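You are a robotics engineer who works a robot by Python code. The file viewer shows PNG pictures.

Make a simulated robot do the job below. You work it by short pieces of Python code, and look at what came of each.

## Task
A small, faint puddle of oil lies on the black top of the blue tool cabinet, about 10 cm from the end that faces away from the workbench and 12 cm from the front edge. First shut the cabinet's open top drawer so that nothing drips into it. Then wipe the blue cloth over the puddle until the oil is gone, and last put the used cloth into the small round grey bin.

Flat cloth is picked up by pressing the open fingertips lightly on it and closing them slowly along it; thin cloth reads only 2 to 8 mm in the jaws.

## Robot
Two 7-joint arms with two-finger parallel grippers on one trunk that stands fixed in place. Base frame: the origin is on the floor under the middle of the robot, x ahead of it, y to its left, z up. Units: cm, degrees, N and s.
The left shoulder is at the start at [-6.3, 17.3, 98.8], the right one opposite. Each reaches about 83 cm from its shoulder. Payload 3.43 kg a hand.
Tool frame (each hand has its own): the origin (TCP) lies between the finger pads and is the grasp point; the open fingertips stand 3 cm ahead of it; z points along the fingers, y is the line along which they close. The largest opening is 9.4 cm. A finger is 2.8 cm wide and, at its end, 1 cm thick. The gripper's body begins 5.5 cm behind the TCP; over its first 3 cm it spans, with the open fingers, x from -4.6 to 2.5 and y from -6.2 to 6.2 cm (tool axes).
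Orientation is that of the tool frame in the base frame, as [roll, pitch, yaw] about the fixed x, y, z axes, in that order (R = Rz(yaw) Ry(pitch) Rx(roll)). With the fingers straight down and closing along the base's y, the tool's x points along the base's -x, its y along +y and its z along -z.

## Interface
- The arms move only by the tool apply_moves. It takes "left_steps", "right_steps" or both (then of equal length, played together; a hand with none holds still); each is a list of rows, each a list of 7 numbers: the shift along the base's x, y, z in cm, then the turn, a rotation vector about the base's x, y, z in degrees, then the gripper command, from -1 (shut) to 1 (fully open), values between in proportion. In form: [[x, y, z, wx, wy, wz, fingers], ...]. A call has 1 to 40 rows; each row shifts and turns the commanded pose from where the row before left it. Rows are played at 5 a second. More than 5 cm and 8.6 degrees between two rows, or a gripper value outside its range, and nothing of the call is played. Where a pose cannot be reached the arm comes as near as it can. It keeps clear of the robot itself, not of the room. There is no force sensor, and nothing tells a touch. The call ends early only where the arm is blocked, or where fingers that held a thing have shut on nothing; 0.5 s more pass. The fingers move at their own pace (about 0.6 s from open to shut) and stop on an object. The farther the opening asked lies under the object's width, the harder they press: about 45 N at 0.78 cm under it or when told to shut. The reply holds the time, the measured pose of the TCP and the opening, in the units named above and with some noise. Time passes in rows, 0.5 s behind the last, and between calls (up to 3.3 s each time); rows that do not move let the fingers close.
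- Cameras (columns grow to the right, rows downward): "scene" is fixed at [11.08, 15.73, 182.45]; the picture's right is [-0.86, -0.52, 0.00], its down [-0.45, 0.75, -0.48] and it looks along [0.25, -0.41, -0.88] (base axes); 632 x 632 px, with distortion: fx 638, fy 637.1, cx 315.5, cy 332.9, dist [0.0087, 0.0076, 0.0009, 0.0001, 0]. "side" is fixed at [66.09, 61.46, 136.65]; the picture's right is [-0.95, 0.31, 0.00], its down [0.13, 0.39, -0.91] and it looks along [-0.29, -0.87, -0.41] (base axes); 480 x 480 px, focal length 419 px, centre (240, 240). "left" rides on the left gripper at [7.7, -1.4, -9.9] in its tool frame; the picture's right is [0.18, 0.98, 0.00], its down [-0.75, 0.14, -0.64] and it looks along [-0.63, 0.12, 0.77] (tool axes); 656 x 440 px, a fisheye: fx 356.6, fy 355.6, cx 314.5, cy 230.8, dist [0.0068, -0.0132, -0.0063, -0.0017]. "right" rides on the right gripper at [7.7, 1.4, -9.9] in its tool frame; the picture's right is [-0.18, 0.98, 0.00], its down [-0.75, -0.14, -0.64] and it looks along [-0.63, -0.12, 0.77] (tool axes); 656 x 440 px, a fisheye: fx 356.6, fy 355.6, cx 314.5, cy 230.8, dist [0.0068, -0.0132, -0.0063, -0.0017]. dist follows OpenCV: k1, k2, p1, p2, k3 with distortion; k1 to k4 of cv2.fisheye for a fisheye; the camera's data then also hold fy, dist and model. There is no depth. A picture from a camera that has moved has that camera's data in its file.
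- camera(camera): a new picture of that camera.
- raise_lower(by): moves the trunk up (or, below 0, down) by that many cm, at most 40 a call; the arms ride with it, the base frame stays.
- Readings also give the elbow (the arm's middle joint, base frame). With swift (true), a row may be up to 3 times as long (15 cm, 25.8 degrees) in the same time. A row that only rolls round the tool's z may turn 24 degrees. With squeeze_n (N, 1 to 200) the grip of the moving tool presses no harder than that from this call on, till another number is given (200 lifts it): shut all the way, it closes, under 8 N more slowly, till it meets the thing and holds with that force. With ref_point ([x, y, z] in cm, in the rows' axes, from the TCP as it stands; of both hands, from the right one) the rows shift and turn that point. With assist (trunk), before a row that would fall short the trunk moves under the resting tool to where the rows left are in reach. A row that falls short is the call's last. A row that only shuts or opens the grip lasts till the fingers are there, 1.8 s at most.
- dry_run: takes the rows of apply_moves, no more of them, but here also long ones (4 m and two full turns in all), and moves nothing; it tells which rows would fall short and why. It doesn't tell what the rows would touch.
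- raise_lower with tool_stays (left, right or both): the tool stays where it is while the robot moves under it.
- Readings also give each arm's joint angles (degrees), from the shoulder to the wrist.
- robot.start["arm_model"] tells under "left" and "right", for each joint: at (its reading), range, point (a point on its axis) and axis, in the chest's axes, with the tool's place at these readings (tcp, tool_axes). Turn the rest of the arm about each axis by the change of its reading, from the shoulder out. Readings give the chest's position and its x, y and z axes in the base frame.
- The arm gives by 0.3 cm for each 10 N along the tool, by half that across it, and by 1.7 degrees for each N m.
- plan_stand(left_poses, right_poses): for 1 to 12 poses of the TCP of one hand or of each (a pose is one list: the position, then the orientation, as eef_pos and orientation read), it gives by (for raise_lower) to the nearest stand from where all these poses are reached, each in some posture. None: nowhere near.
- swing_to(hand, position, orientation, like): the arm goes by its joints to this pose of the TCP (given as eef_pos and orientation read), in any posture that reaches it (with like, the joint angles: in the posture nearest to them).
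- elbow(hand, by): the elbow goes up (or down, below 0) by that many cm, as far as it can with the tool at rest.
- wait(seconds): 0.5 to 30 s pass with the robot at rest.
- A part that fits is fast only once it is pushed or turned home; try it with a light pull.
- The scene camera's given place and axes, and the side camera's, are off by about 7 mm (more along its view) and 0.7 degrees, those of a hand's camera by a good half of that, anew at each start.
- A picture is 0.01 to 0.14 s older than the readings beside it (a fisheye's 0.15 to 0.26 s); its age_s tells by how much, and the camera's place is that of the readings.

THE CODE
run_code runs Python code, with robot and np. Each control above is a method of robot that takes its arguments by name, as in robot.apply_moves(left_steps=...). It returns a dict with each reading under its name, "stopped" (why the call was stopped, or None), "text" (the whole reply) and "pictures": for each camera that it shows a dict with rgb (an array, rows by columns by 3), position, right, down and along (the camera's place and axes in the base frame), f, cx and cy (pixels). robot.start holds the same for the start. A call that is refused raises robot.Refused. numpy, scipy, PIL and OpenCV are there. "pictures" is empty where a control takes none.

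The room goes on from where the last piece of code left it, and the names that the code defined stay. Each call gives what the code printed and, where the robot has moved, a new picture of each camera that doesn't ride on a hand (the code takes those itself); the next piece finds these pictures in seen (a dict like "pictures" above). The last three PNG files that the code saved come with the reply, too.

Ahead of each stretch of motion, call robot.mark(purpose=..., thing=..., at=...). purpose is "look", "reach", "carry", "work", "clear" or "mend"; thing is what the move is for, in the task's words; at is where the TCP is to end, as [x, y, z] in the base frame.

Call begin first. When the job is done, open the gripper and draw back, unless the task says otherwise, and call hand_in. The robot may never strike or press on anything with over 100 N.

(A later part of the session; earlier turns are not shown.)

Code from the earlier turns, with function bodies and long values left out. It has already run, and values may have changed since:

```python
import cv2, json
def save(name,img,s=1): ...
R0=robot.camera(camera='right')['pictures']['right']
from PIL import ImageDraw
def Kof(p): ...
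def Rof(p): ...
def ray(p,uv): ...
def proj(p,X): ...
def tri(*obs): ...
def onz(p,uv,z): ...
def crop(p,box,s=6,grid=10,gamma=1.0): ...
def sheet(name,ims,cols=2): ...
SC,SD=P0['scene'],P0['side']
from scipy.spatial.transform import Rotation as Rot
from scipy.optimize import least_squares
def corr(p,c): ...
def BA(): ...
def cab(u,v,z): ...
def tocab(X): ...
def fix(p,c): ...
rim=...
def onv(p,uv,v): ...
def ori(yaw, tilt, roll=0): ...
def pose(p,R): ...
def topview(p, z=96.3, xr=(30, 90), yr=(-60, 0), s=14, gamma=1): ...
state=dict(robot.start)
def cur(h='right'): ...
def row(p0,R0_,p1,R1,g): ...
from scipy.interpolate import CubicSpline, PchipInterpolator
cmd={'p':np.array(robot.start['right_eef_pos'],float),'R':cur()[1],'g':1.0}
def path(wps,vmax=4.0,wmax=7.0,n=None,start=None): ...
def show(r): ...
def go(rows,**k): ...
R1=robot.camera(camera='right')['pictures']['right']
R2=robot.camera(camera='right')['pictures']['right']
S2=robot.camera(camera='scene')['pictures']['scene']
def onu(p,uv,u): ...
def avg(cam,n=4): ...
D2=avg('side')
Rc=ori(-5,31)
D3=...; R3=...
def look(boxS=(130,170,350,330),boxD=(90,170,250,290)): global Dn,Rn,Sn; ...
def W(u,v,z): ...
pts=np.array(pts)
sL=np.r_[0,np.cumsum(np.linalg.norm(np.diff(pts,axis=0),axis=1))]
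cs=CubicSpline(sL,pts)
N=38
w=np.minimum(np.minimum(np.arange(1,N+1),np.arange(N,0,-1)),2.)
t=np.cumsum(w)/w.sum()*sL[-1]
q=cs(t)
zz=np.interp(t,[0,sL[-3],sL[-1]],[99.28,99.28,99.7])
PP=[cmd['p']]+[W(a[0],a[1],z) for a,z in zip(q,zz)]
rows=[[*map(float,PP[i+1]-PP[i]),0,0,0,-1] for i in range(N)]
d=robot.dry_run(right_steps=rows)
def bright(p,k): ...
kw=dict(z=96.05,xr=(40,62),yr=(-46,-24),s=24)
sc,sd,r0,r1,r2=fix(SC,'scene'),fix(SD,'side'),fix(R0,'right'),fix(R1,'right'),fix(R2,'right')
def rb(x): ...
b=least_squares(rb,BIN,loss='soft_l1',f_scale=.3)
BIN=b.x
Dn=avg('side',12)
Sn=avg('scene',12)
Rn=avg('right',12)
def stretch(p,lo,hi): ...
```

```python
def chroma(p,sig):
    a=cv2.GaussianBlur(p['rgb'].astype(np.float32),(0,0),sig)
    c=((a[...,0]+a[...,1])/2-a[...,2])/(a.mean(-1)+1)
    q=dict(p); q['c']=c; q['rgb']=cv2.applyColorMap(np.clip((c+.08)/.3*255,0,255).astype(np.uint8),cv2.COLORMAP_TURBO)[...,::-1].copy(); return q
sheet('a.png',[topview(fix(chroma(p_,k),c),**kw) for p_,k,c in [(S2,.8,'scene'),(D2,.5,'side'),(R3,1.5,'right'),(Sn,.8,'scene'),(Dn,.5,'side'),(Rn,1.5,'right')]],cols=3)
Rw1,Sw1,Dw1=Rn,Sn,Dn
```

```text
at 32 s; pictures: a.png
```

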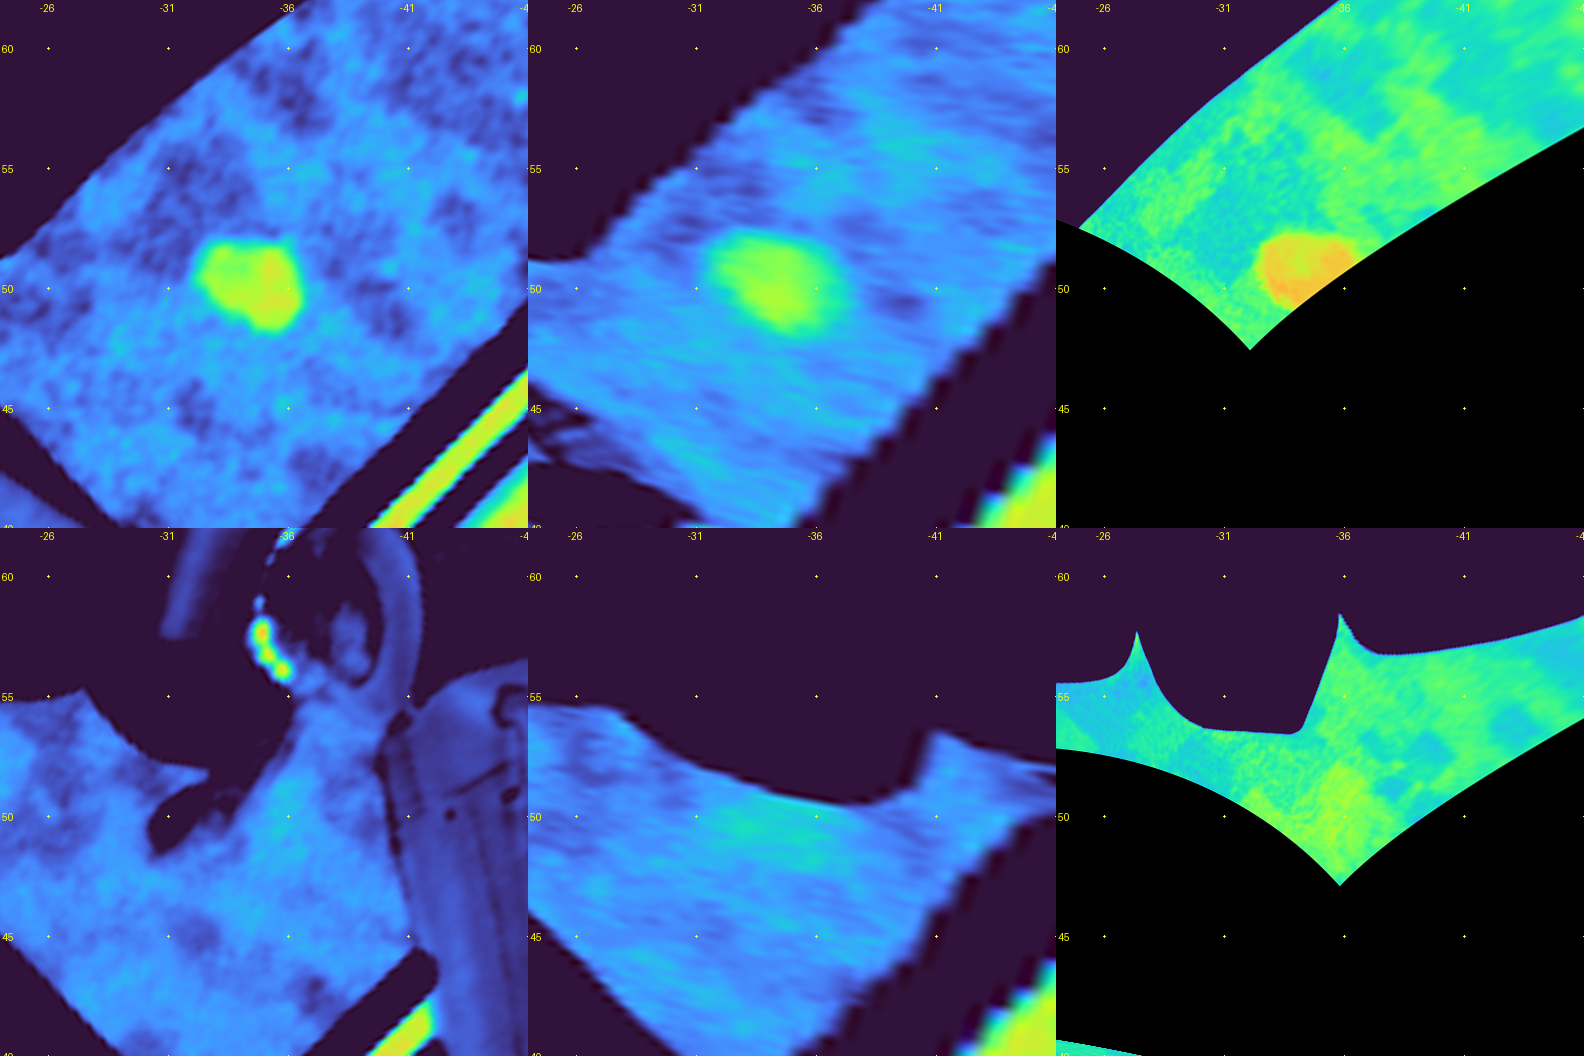

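```python
rowsA=path([(W(15,13.4,99.45),Rc,-1),(W(12.5,12.9,99.25),Rc,-1),(W(6.5,12.9,99.25),Rc,-1)],vmax=1.3)
stA=(W(6.5,12.9,99.25),Rc,-1)
wB=[(cab(6,12.3,110),ori(-12,42),-1),(cab(3,10,124),ori(-20,58),-1),(cab(-4,7,131),ori(-28,64),-1)]
wC=[(cab(-16,5.5,128),ori(-42,55),-1),(cab(-31,5.5,110),ori(-60,35),-1),(np.array([10.3,-65.5,88]),ori(-70,15),-1),(np.array([10.3,-65.5,76]),ori(-70,10),-1)]
rowsB=path(wB+wC,vmax=3.6,start=stA)
print(len(rowsA),len(rowsB))
def merge(rows):
    p=np.sum(np.array(rows)[:,:3],0); R=Rot.identity()
    for a in rows: R=Rot.from_rotvec(np.radians(a[3:6]))*R
    return [*map(float,p),*map(float,np.degrees(R.as_rotvec())),rows[-1][6]]
print(robot.dry_run(right_steps=[merge(rowsA)]+rowsB)['text'])
for z in (36,33,30,27,24):
    print(z,[(t,robot.plan_stand(right_poses=[pose([10.5,-66,z],ori(-70,t))]).get('by')) for t in (0,10,20,30,40)])
```

```text
13 32
every row is in reach
36 [(0, -20.0), (10, -20.0), (20, -20.0), (30, -20.0), (40, -20.0)]
33 [(0, -20.0), (10, -20.0), (20, -20.0), (30, -20.0), (40, -20.0)]
30 [(0, -20.0), (10, -20.0), (20, -20.0), (30, -20.0), (40, -20.0)]
27 [(0, None), (10, -20.0), (20, -20.0), (30, -20.0), (40, -20.0)]
24 [(0, None), (10, -20.0), (20, -20.0), (30, -20.0), (40, -20.0)]
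at 32 s; pictures: scene, side
```

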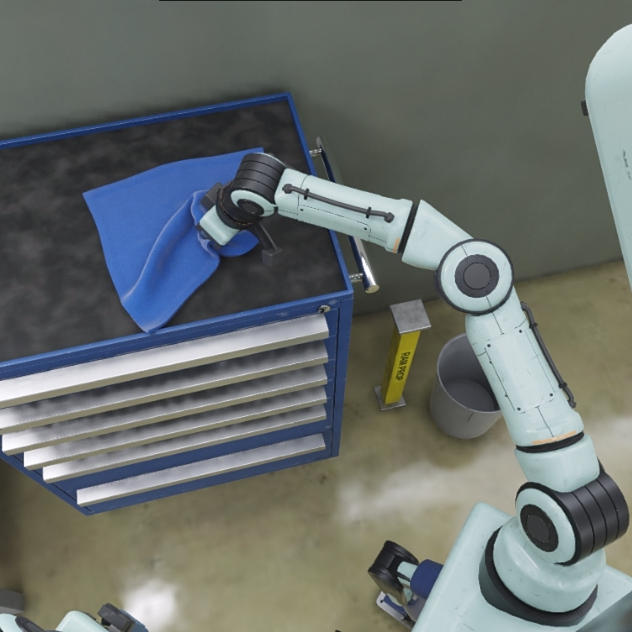

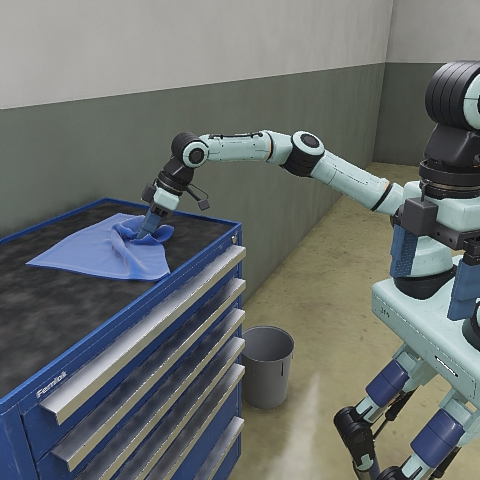

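```python
robot.mark(purpose='work',thing="the puddle of oil",at=list(stA[0]))
r=go(rowsA)
if r['stopped'] is None and r['right_width']>.2:
    rowsB=path(wB,vmax=3.2)
    robot.mark(purpose='carry',thing="the used cloth",at=list(wB[-1][0]))
    r=go(rowsB)
Rn=avg('right',2); save('a.png',Rn['rgb'],2)
Sn=avg('scene',6); Dn=avg('side',6)
sheet('b.png',[crop(bright(Sn,1.8),(130,80,400,330),3,grid=20),crop(bright(Dn,1.6),(90,40,320,290),3,grid=20)])
```

```text
stopped None t 35.3 pos [47.45, -36.84, 99.52] cab [ 6.43 12.41 99.52] ori [179.9, 31.6, 175.1] w 0.62 
 joints [63.4, 27.4, 73.3, 85.4, -57.7, 51.0, 19.5] elbow [7.04, -38.71, 119.09] chest [-9.26, 0.17, 99.28]
 err [0.04 0.25 0.27] [ 0.03 -0.61  0.15]
stopped None t 38.7 pos [36.09, -40.21, 130.86] cab [ -3.99   6.76 130.86] ori [-179.9, 64.1, 152.0] w 0.59 
 joints [104.9, 26.5, 146.1, 84.1, -87.6, 73.9, 44.4] elbow [-3.5, -38.53, 122.78] chest [-9.21, 0.03, 99.22]
 err [-0.16  0.18 -0.14] [-0.09 -0.07 -0.09]
at 42 s; pictures: scene, side, a.png, b.png
```

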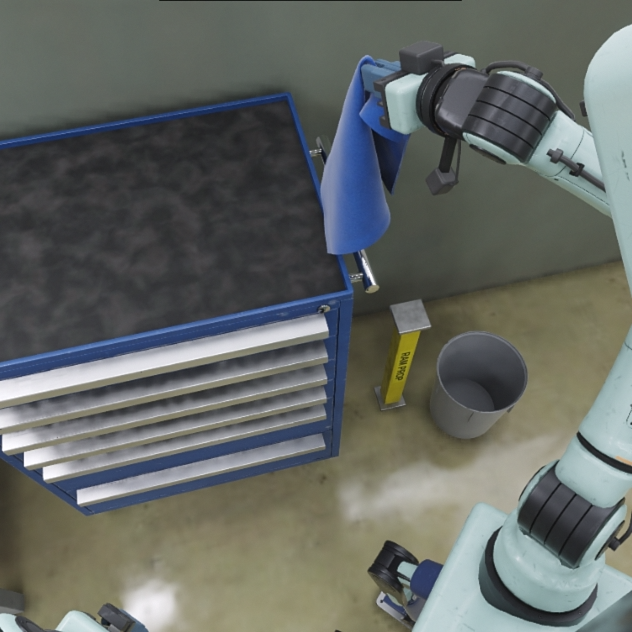

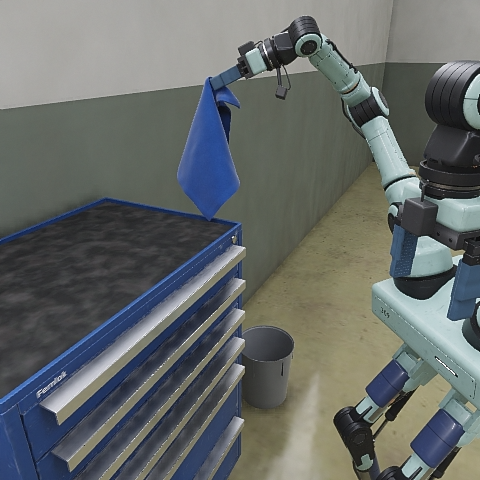

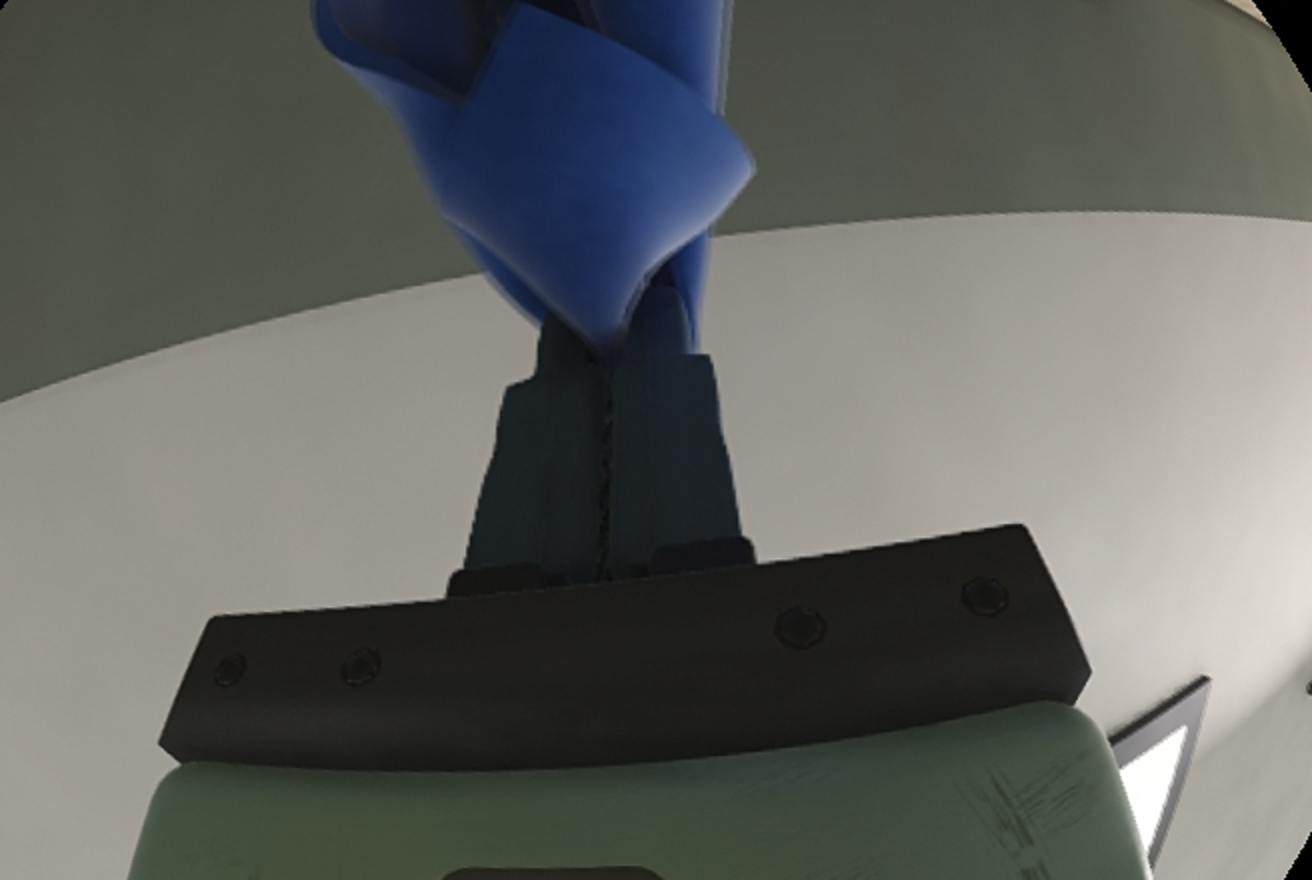

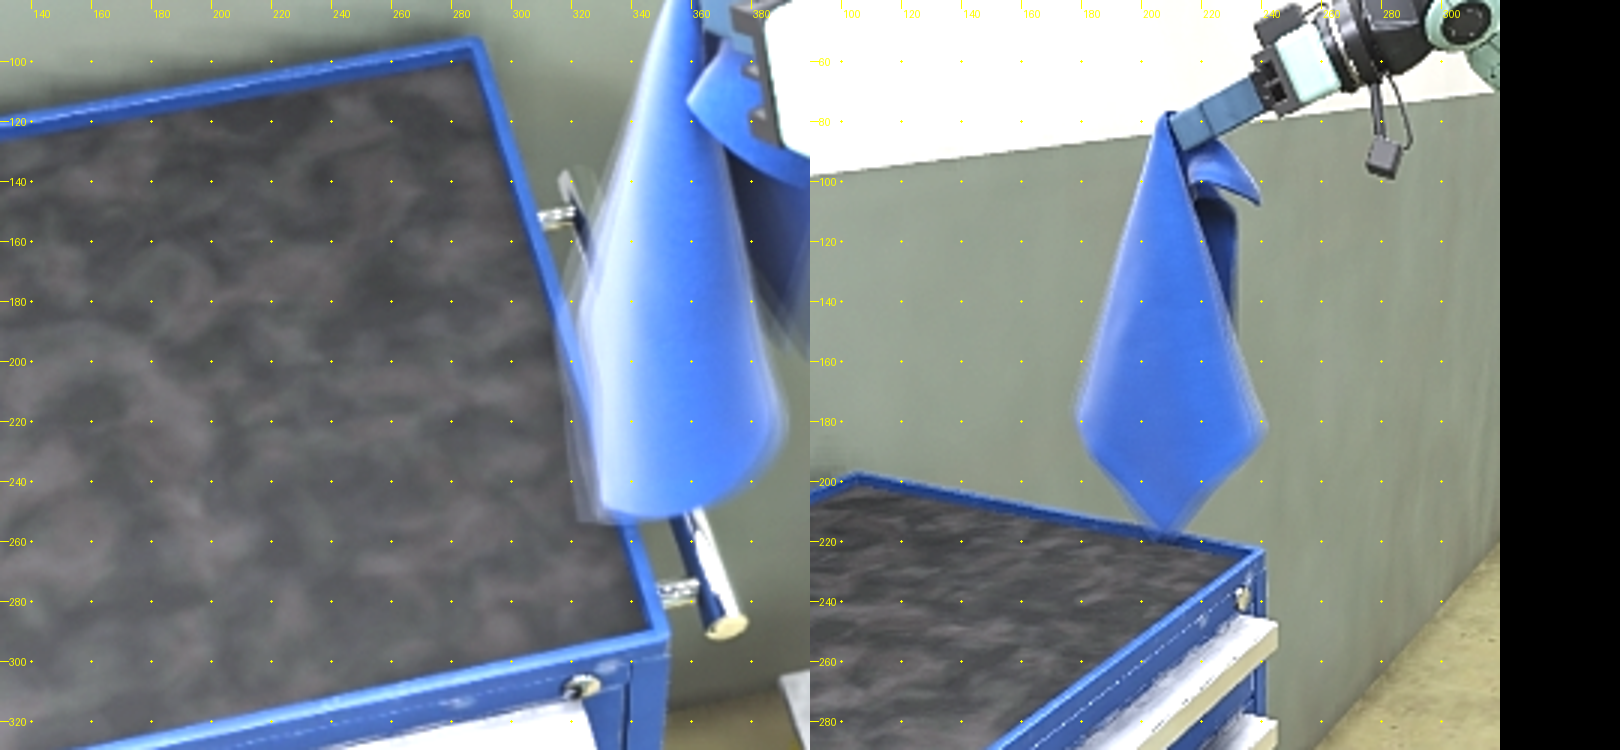

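```python
Sn=avg('scene',8); Dn=avg('side',8)
sheet('a.png',[crop(stretch(Dn,30,85),(135,205,215,265),9),crop(chroma(Dn,.5),(135,205,215,265),9),crop(stretch(Sn,30,90),(200,190,340,295),5),crop(chroma(Sn,.8),(200,190,340,295),5)])
S=robot.camera(camera='scene')['pictures']['scene']; D=robot.camera(camera='side')['pictures']['side']
print(tri((fix(S,'scene'),(328,253)),(fix(D,'side'),(208.5,219))))
```

```text
(array([ 41.51, -37.03,  96.88]), [0.25, 0.25])
at 49 s; pictures: a.png
```

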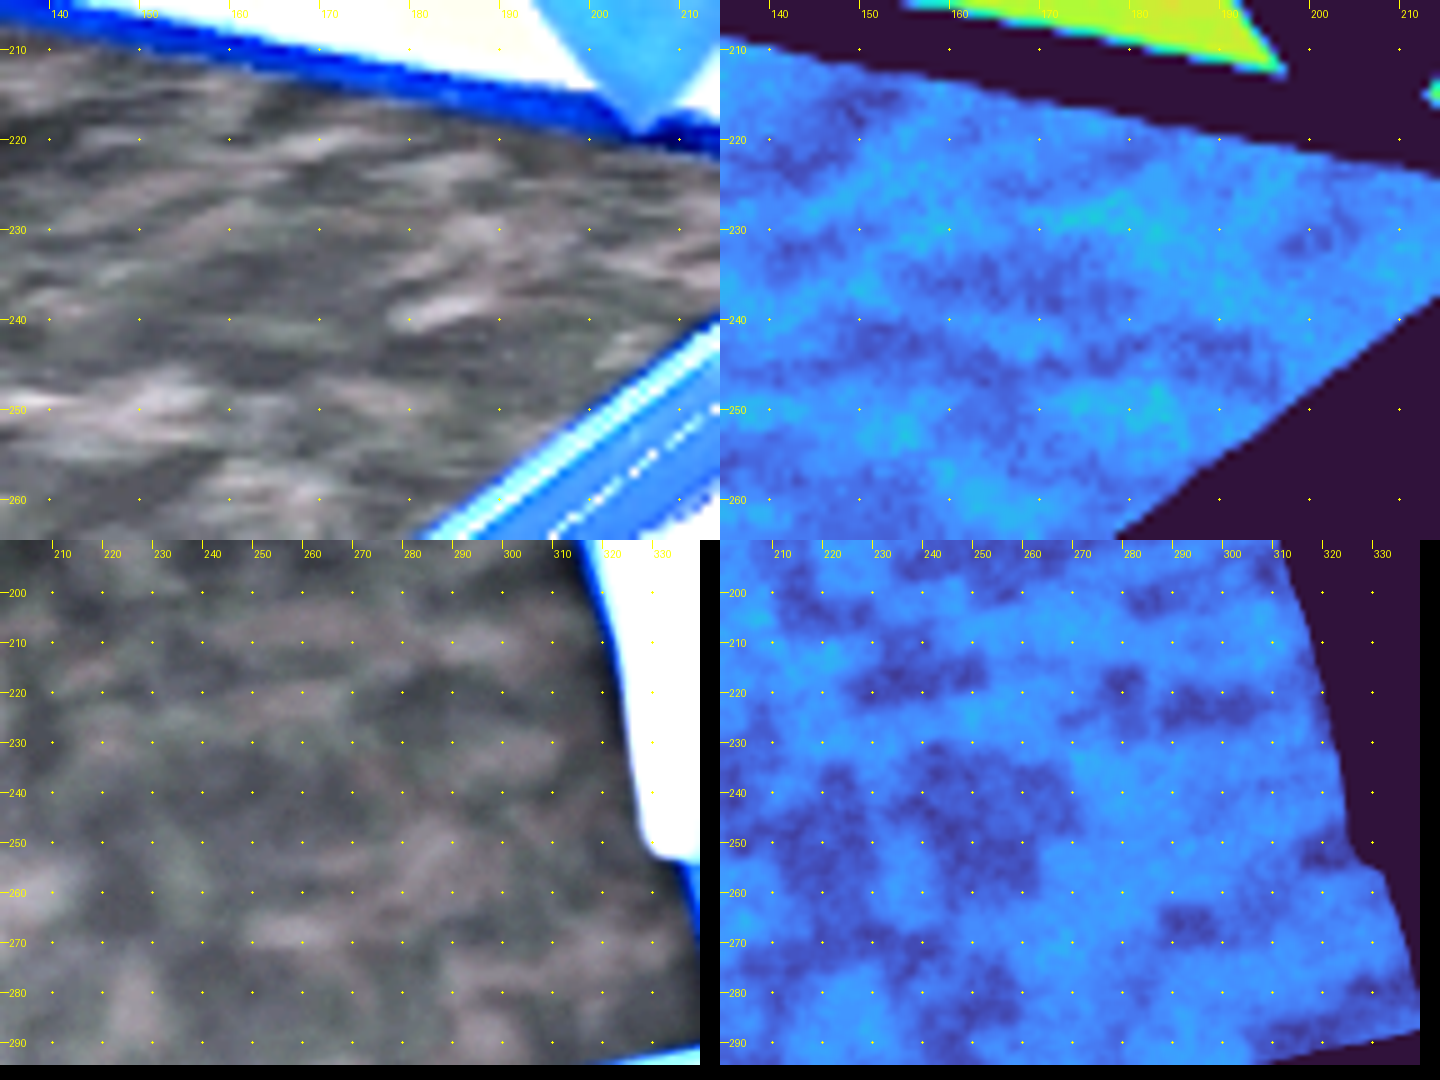

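```python
wC=[(cab(-16,5.5,128),ori(-42,56),-1),(cab(-32,5.5,112),ori(-60,42),-1),(np.array([10.6,-66.3,92]),ori(-70,30),-1),(np.array([10.6,-66.3,72]),ori(-70,25),-1)]
rows=path(wC,vmax=3.4)
print(len(rows)); d=robot.dry_run(right_steps=rows); print(d['text'])
print(robot.dry_run(right_steps=rows+[[0,0,-4,0,0,0,-1]]*4)['text'])
if 'every row' in d['text']:
    robot.mark(purpose='carry',thing="the used cloth",at=list(wC[-1][0]))
    r=go(rows)
    Rn=robot.camera(camera='right')['pictures']['right']; save('a.png',Rn['rgb'],2)
```

```text
25
right hand would fall short: row 2, 3, 4, 5, 6, 7, 8, 9, 10, 11, 12 (row 2: joint 3 at its end (1 is at the shoulder); short by 0.6 cm and 1.0 degrees; another posture of the arm reaches the last pose; with assist the robot looks for a place from which the rows are in reach)
right hand would fall short: row 2, 3, 4, 5, 6, 7, 8, 9, 10, 11, 12 (row 2: joint 3 at its end (1 is at the shoulder); short by 0.6 cm and 1.0 degrees; another posture of the arm reaches the last pose; with assist the robot looks for a place from which the rows are in reach)
at 49 s; pictures: scene, side
```

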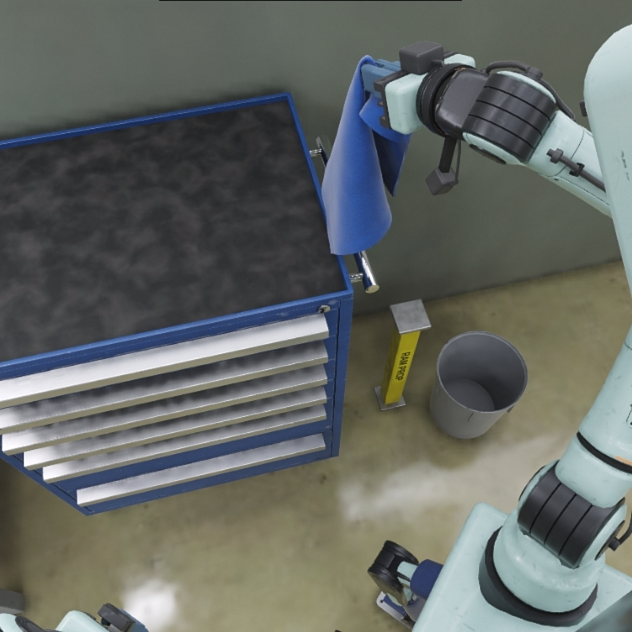

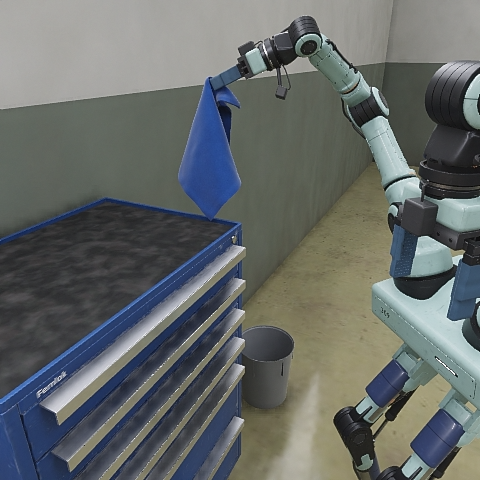

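```python
AM=robot.start['arm_model']['right']
def fk(q,chest=None,axes=None):
    chest=np.array(state['chest position'] if chest is None else chest); A=np.array(state['chest axes'] if axes is None else axes).T
    R=np.eye(3); t=np.zeros(3); pts=[]
    for i in range(7):
        pt=np.array(AM['point'][i]); pts.append(chest+A@(R@pt+t))
        Ri=Rot.from_rotvec(np.array(AM['axis'][i])*np.radians(q[i]-AM['at'][i])).as_matrix()
        t=t+R@(pt-Ri@pt); R=R@Ri
    return chest+A@(R@AM['tcp']+t),Rot.from_matrix(A@R@np.array(AM['tool_axes']).T),np.array(pts)
q0=np.array(state['right_joint angles']); p_,R_,pts_=fk(q0); print(p_.round(1),R_.as_euler('xyz',degrees=True).round(1),pts_[3].round(1))
lo,hi=np.array(AM['range']).T
def ik(p,R,qs,qpref=None,w=.003):
    qpref=qs if qpref is None else qpref
    def f(q):
        a,b,_=fk(q); return np.r_[a-p,np.degrees((b*R.inv()).as_rotvec())*.3,(q-qpref)*w]
    s=least_squares(f,np.clip(qs,lo+.1,hi-.1),bounds=(lo,hi)); return s.x,np.linalg.norm(s.fun[:6])
for name,w1 in {'a':(cab(-14,5.5,126),ori(-40,35),-1),'b':(cab(-14,9,124),ori(-42,56),-1),'c':(cab(-13,7,120),ori(-40,45),-1),'d':(cab(-14,6,124),ori(-30,45),-1),'e':(cab(-14,6,124),ori(-50,45),-1),'f':(cab(-14,9,123),ori(-40,42),-1)}.items():
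    wC=[w1,(cab(-31,8,108),ori(-58,33),-1),(np.array([10.6,-66.3,90]),ori(-70,28),-1),(np.array([10.6,-66.3,72]),ori(-70,25),-1)]
    rows=path(wC,vmax=3.4)
    print(name,len(rows),robot.dry_run(right_steps=rows)['text'][:170])
q=q0
for w_ in wC:
    q,e=ik(w_[0],w_[1],q); print(q.round(),round(e,2),fk(q)[2][3].round())
```

```text
[ 36.2 -40.1 131. ] [-179.9   64.1  152.2] [ -3.6 -38.8 122.9]
a 26 every row is in reach
b 24 every row is in reach
c 24 every row is in reach
d 24 right hand would fall short: row 3, 4, 5, 6, 7 (row 3: joint 3 at its end (1 is at the shoulder); short by 2.3 cm and 3.0 degrees; another posture of the arm reaches the 
e 25 every row is in reach
f 24 every row is in reach
[108.  30. 139.  78. -78.  88.  39.] 0.0 [ -5. -40. 121.]
[125.  50. 135.  97. -84.  86.  48.] 0.0 [-15. -44. 115.]
[127.  66. 116. 106. -99.  76.  56.] 0.0 [-20. -46. 106.]
[ 120.   81.   97.  104. -118.   67.   60.] 0.0 [-20. -47.  96.]
at 49 s; pictures: scene, side
```

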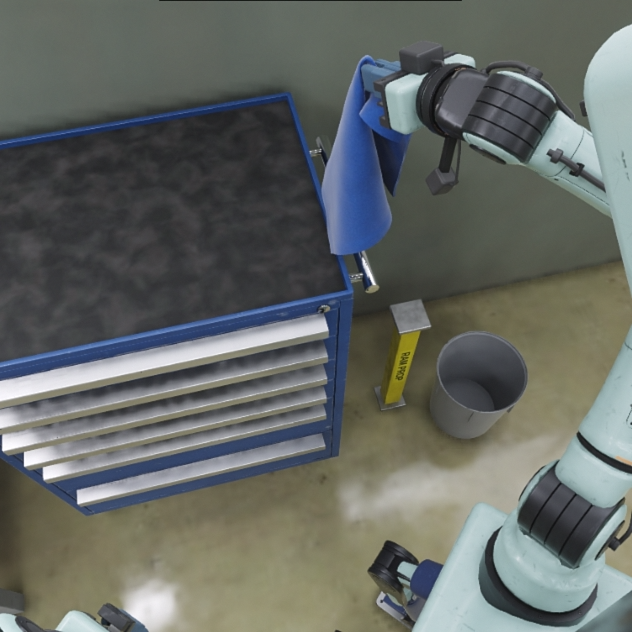

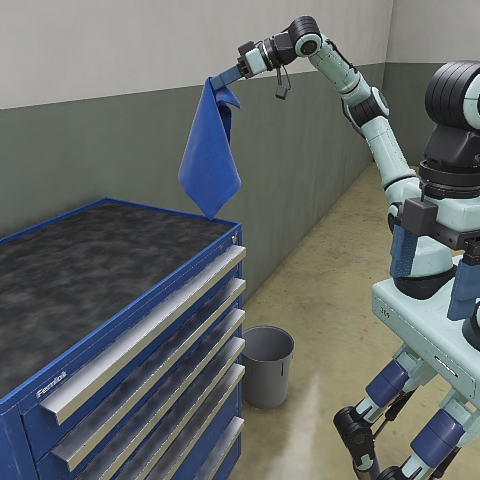

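```python
wC=[(cab(-15,9,127),ori(-47,47),-1),(cab(-32,8.5,109),ori(-62,33),-1),(np.array([10.6,-66.6,90]),ori(-70,28),-1),(np.array([10.6,-66.6,70]),ori(-70,25),-1)]
rows=path(wC,vmax=3.2,wmax=5.5)
print(len(rows)); d=robot.dry_run(right_steps=rows); print(d['text'])
if 'every row' in d['text']:
    robot.mark(purpose='carry',thing="the used cloth",at=list(wC[-1][0]))
    r=go(rows)
    Rn=robot.camera(camera='right')['pictures']['right']; save('a.png',Rn['rgb'],2)
```

```text
28
every row is in reach
stopped None t 54.8 pos [10.79, -66.58, 70.16] cab [-40.52   7.51  70.16] ori [-179.9, 25.0, 109.8] w 0.6 
 joints [118.0, 85.8, 97.8, 101.9, -122.4, 68.5, 58.6] elbow [-19.29, -46.5, 93.23] chest [-9.3, 0.11, 99.2]
 err [0.19 0.02 0.16] [-0.03  0.09 -0.24]
at 55 s; pictures: scene, side, a.png
```

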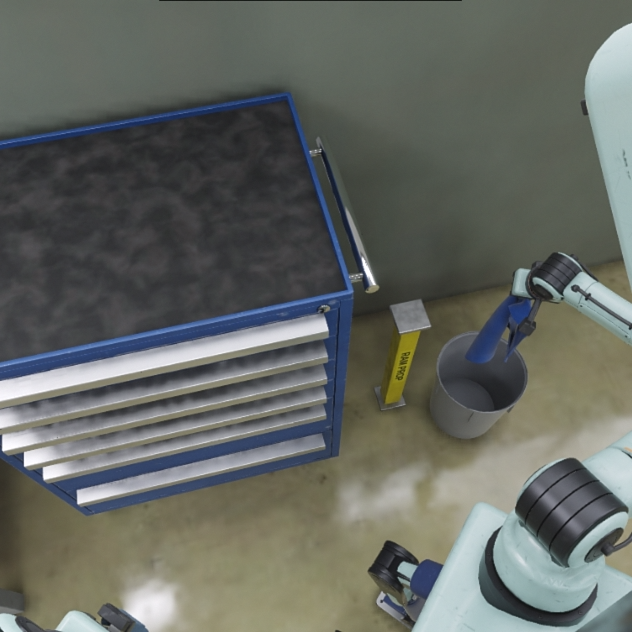

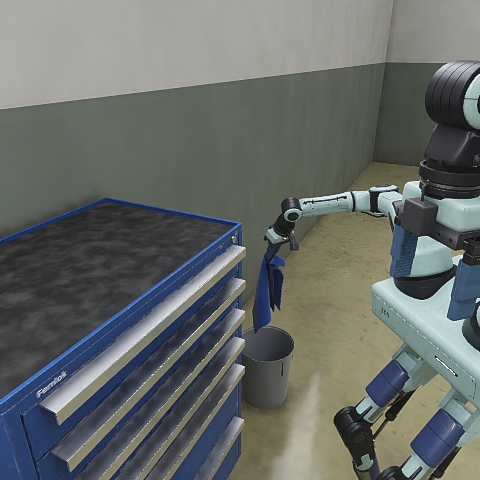

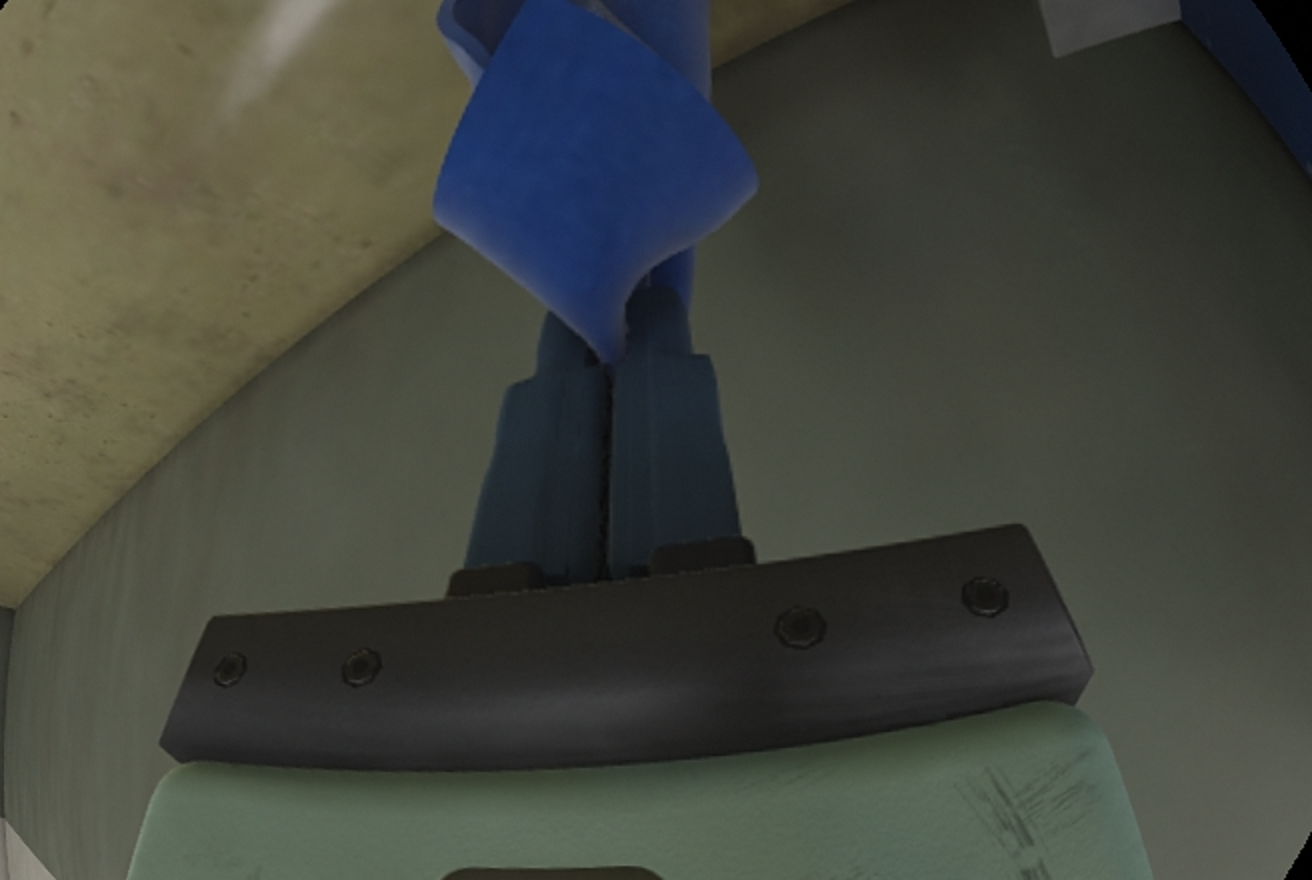

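```python
S=robot.camera(camera='scene')['pictures']['scene']; D=robot.camera(camera='side')['pictures']['side']
def over(p,c,box,s,zs):
    im=crop(p,box,s,gamma=.7); d=ImageDraw.Draw(im); q=fix(p,c)
    for z in zs:
        a=np.linspace(0,2*np.pi,40); uv=proj(q,np.c_[BIN[0]+11.3*np.cos(a),BIN[1]+11.3*np.sin(a),np.full(40,z)])
        d.line([tuple((k-box[:2]+.5)*s) for k in uv],fill=(255,0,0))
        k=(proj(q,[BIN[0],BIN[1],z])[0]-box[:2]+.5)*s; d.ellipse([k[0]-3,k[1]-3,k[0]+3,k[1]+3],fill=(255,0,0))
    return im
sheet('a.png',[over(S,'scene',(425,260,555,420),6,(26.4,44)),over(D,'side',(220,220,320,380),6,(26.4,44))])
```

```text
at 59 s; pictures: a.png
```

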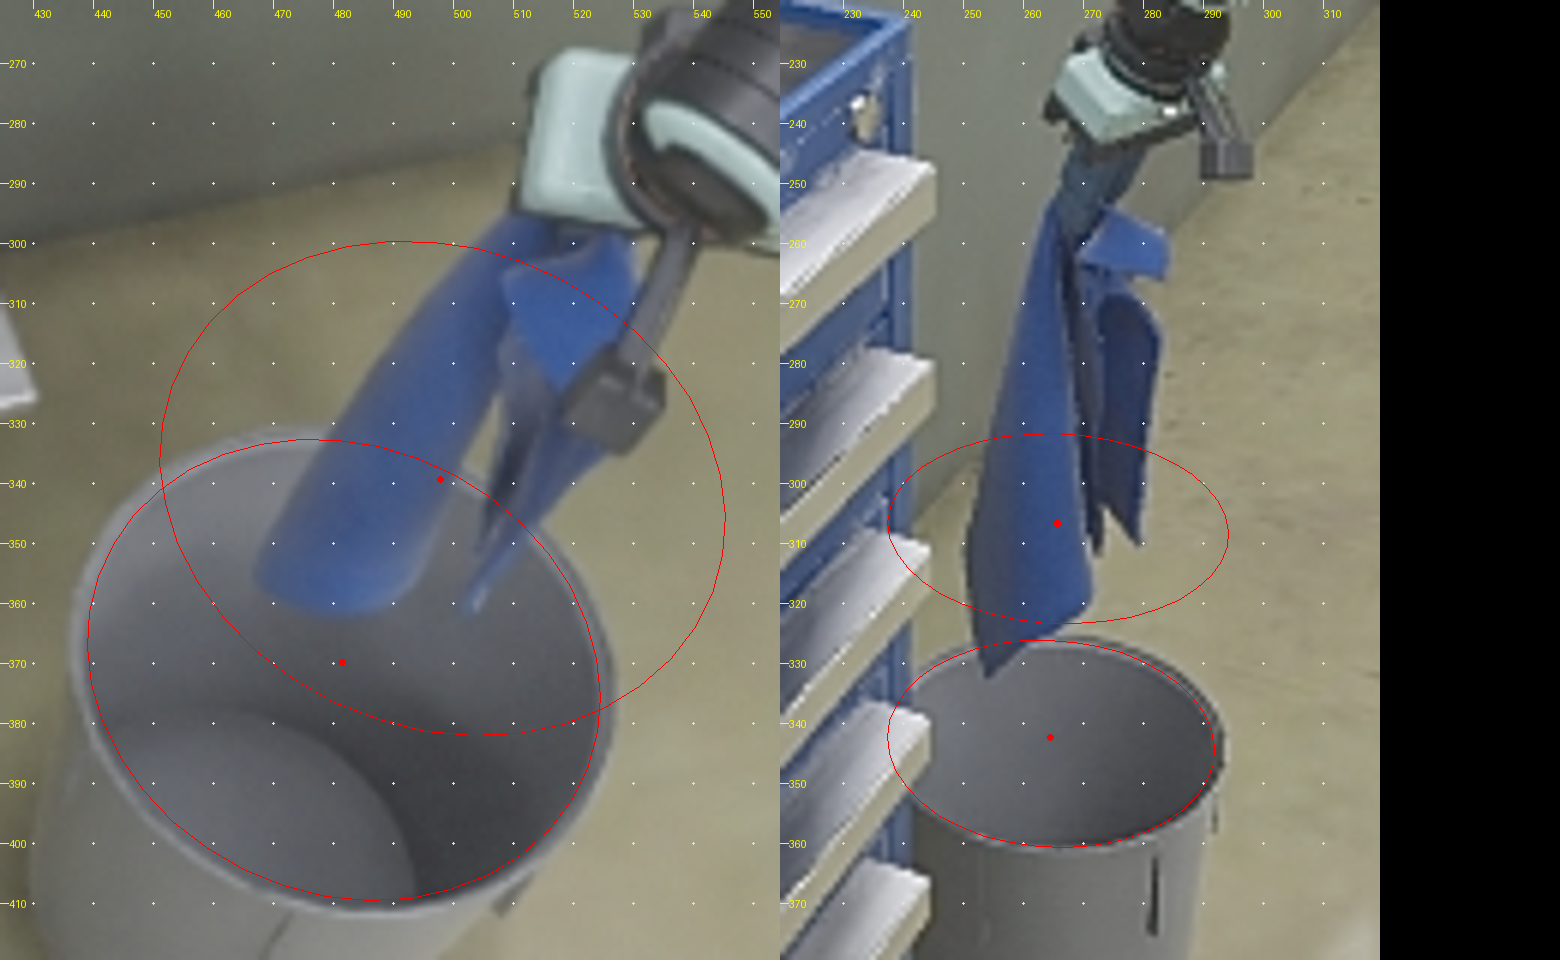

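```python
print(robot.dry_run(right_steps=[[0,0,-3,0,0,0,-1]]*15)['text'])
print(robot.plan_stand(right_poses=[pose([10.6,-66.6,z],ori(-70,25)) for z in (50,38,27)],left_poses=[[29.8,26.5,92.4,180,0,180]]*3)['text'])
```

```text
right hand would fall short: row 12, 13, 14, 15 (row 12: the arm is stretched; short by 1.5 cm and 0.0 degrees; the last pose is in reach with the trunk moved by -20.0 cm; with assist the robot looks for a place from which the rows are in reach)
by: -20.0
at 60 s; pictures: scene, side
```

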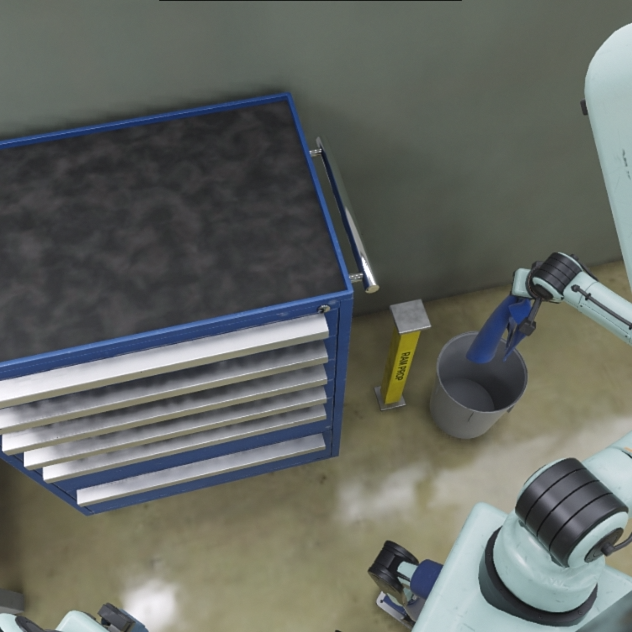

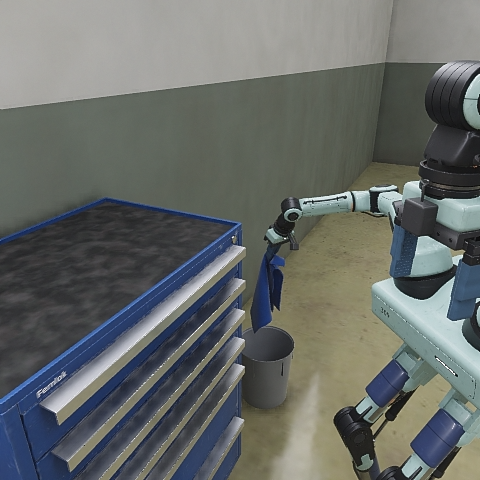

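```python
robot.mark(purpose='carry',thing="the used cloth",at=[10.6,-66.6,52])
r=robot.raise_lower(by=-18); state.update(r); show(r); print(r['text'])
cmd['p']=np.array(r['right_eef_pos'],float); cmd['R']=cur()[1]
print(robot.dry_run(right_steps=[[0,0,-3,0,0,0,-1]]*10)['text'])
S=robot.camera(camera='scene')['pictures']['scene']; D=robot.camera(camera='side')['pictures']['side']
sheet('a.png',[over(S,'scene',(415,280,545,440),6,(26.4,)),over(D,'side',(220,250,320,410),6,(26.4,))])
```

```text
stopped None t 62.6 pos [10.75, -66.69, 52.14] cab [-40.63   7.56  52.14] ori [179.9, 25.2, 109.8] w 0.6 
 joints [109.8, 48.9, 62.9, 101.2, -103.5, 30.5, 80.1] elbow [-10.68, -47.57, 91.77] chest [-10.34, -0.1, 81.25]
time_s: 62.6
left_eef_pos: [29.66, 26.69, 94.52]
left_orientation: [-180.0, 0.0, -180.0]
left_width: 9.42
left_joint angles: [-6.2, -5.0, 4.5, 82.2, -21.4, 92.7, 5.5]
left_elbow: [0.1, 28.05, 109.92]
right_eef_pos: [10.75, -66.69, 52.14]
right_orientation: [179.9, 25.2, 109.8]
right_width: 0.6
right_joint angles: [109.8, 48.9, 62.9, 101.2, -103.5, 30.5, 80.1]
right_elbow: [-10.68, -47.57, 91.77]
trunk travel left (down, up): [-8.6, 25.0]
chest position: [-10.34, -0.1, 81.25]
chest axes: [[0.9745, 0.0, -0.2245], [0.0, 1.0, 0.0001], [0.2245, -0.0001, 0.9745]]
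every row is in reach
at 63 s; pictures: scene, side, a.png
```

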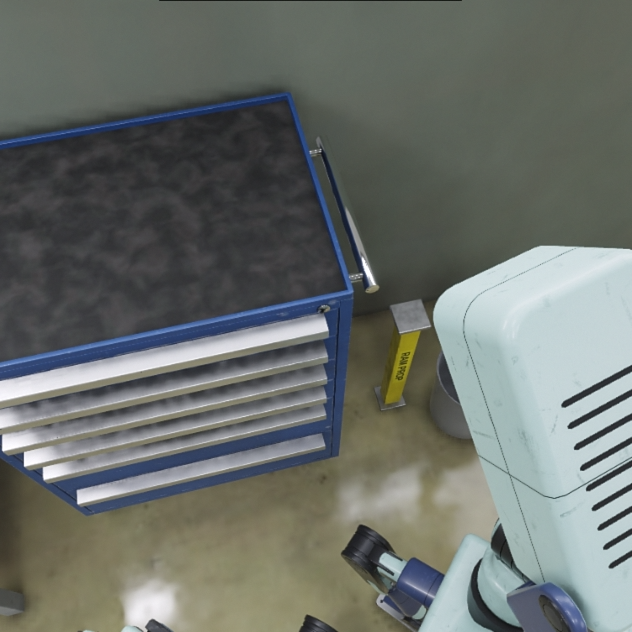

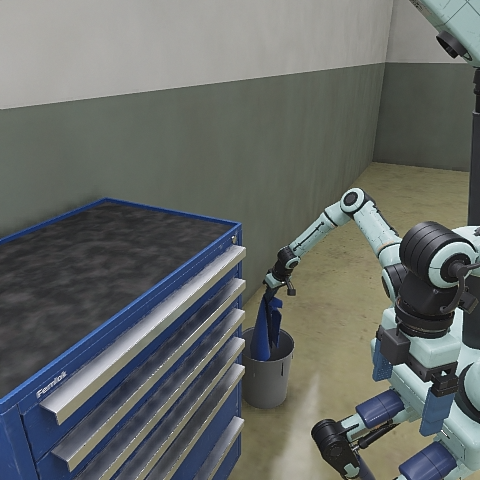

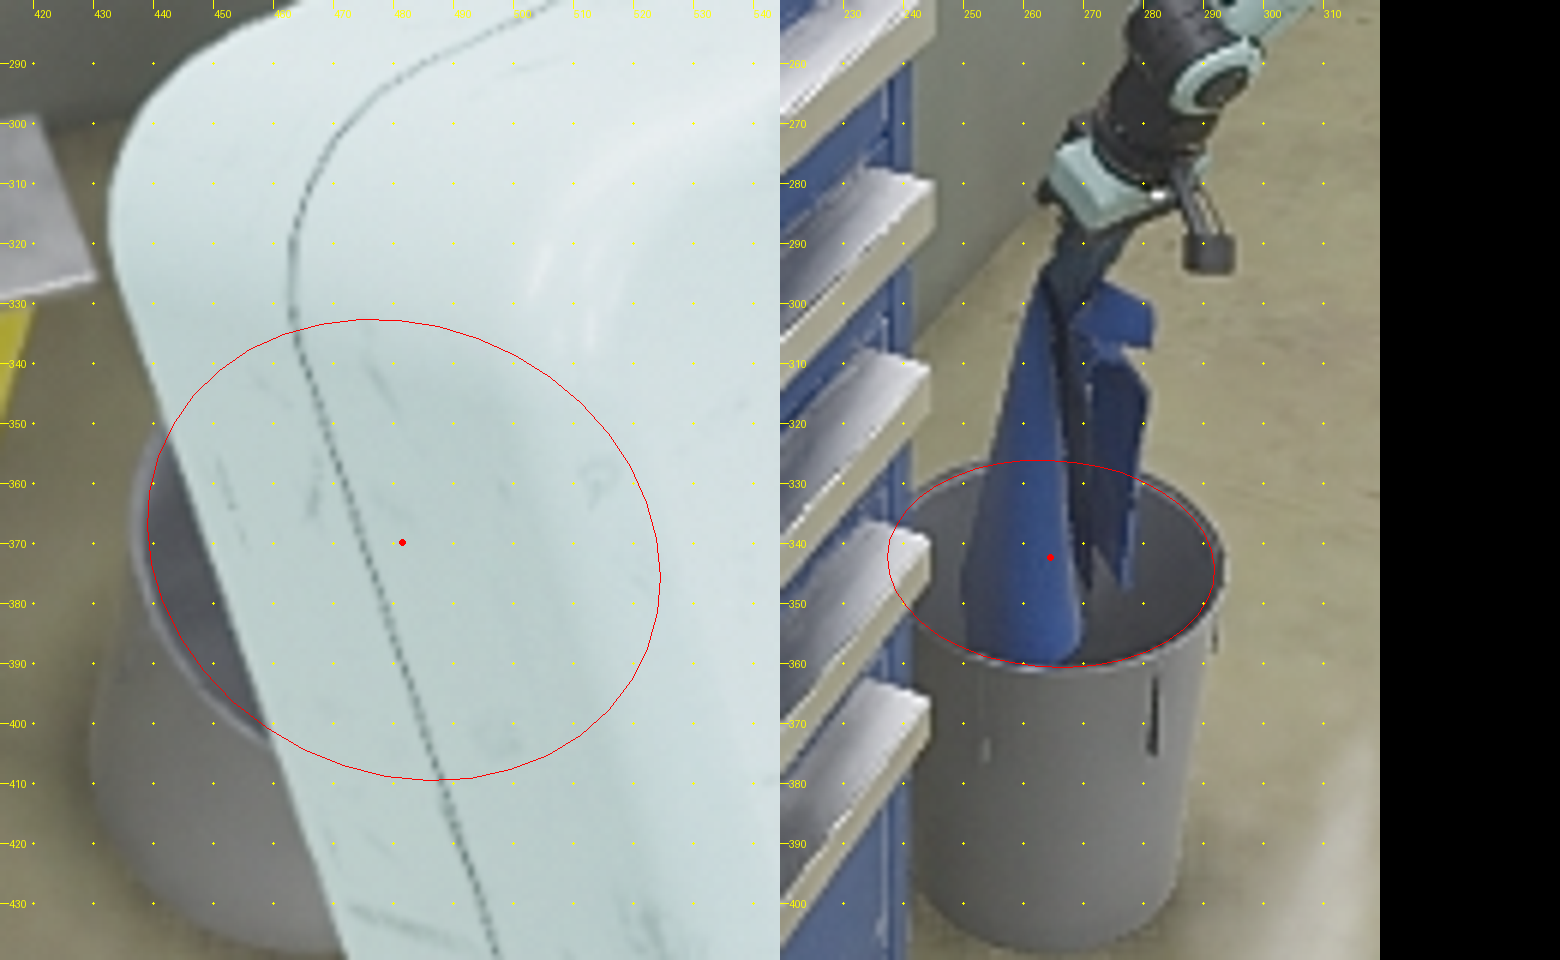

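```python
T=np.array([11.2,-68.3,25.5])
rows=path([(np.array([11.0,-67.8,39]),ori(-70,20),-1),(T,ori(-70,18),-1)],vmax=2.6)
print(len(rows)); d=robot.dry_run(right_steps=rows); print(d['text'])
if 'every row' in d['text']:
    robot.mark(purpose='carry',thing="the used cloth",at=list(T))
    r=go(rows)
    Rn=robot.camera(camera='right')['pictures']['right']; save('a.png',bright(Rn,1.5)['rgb'],1.5)
    D=robot.camera(camera='side')['pictures']['side']; crop(D,(220,280,320,410),6,gamma=.7).save('b.png')
```

```text
13
every row is in reach
stopped None t 65.8 pos [11.01, -68.44, 25.3] cab [-41.68   8.98  25.3 ] ori [-179.9, 18.1, 110.2] w 0.6 
 joints [83.9, 90.9, 54.0, 45.7, -90.4, 26.7, 44.1] elbow [-4.51, -46.17, 66.04] chest [-10.35, -0.1, 81.46]
 err [-0.19 -0.14 -0.2 ] [-0.13  0.05  0.17]
at 66 s; pictures: scene, side, a.png, b.png
```

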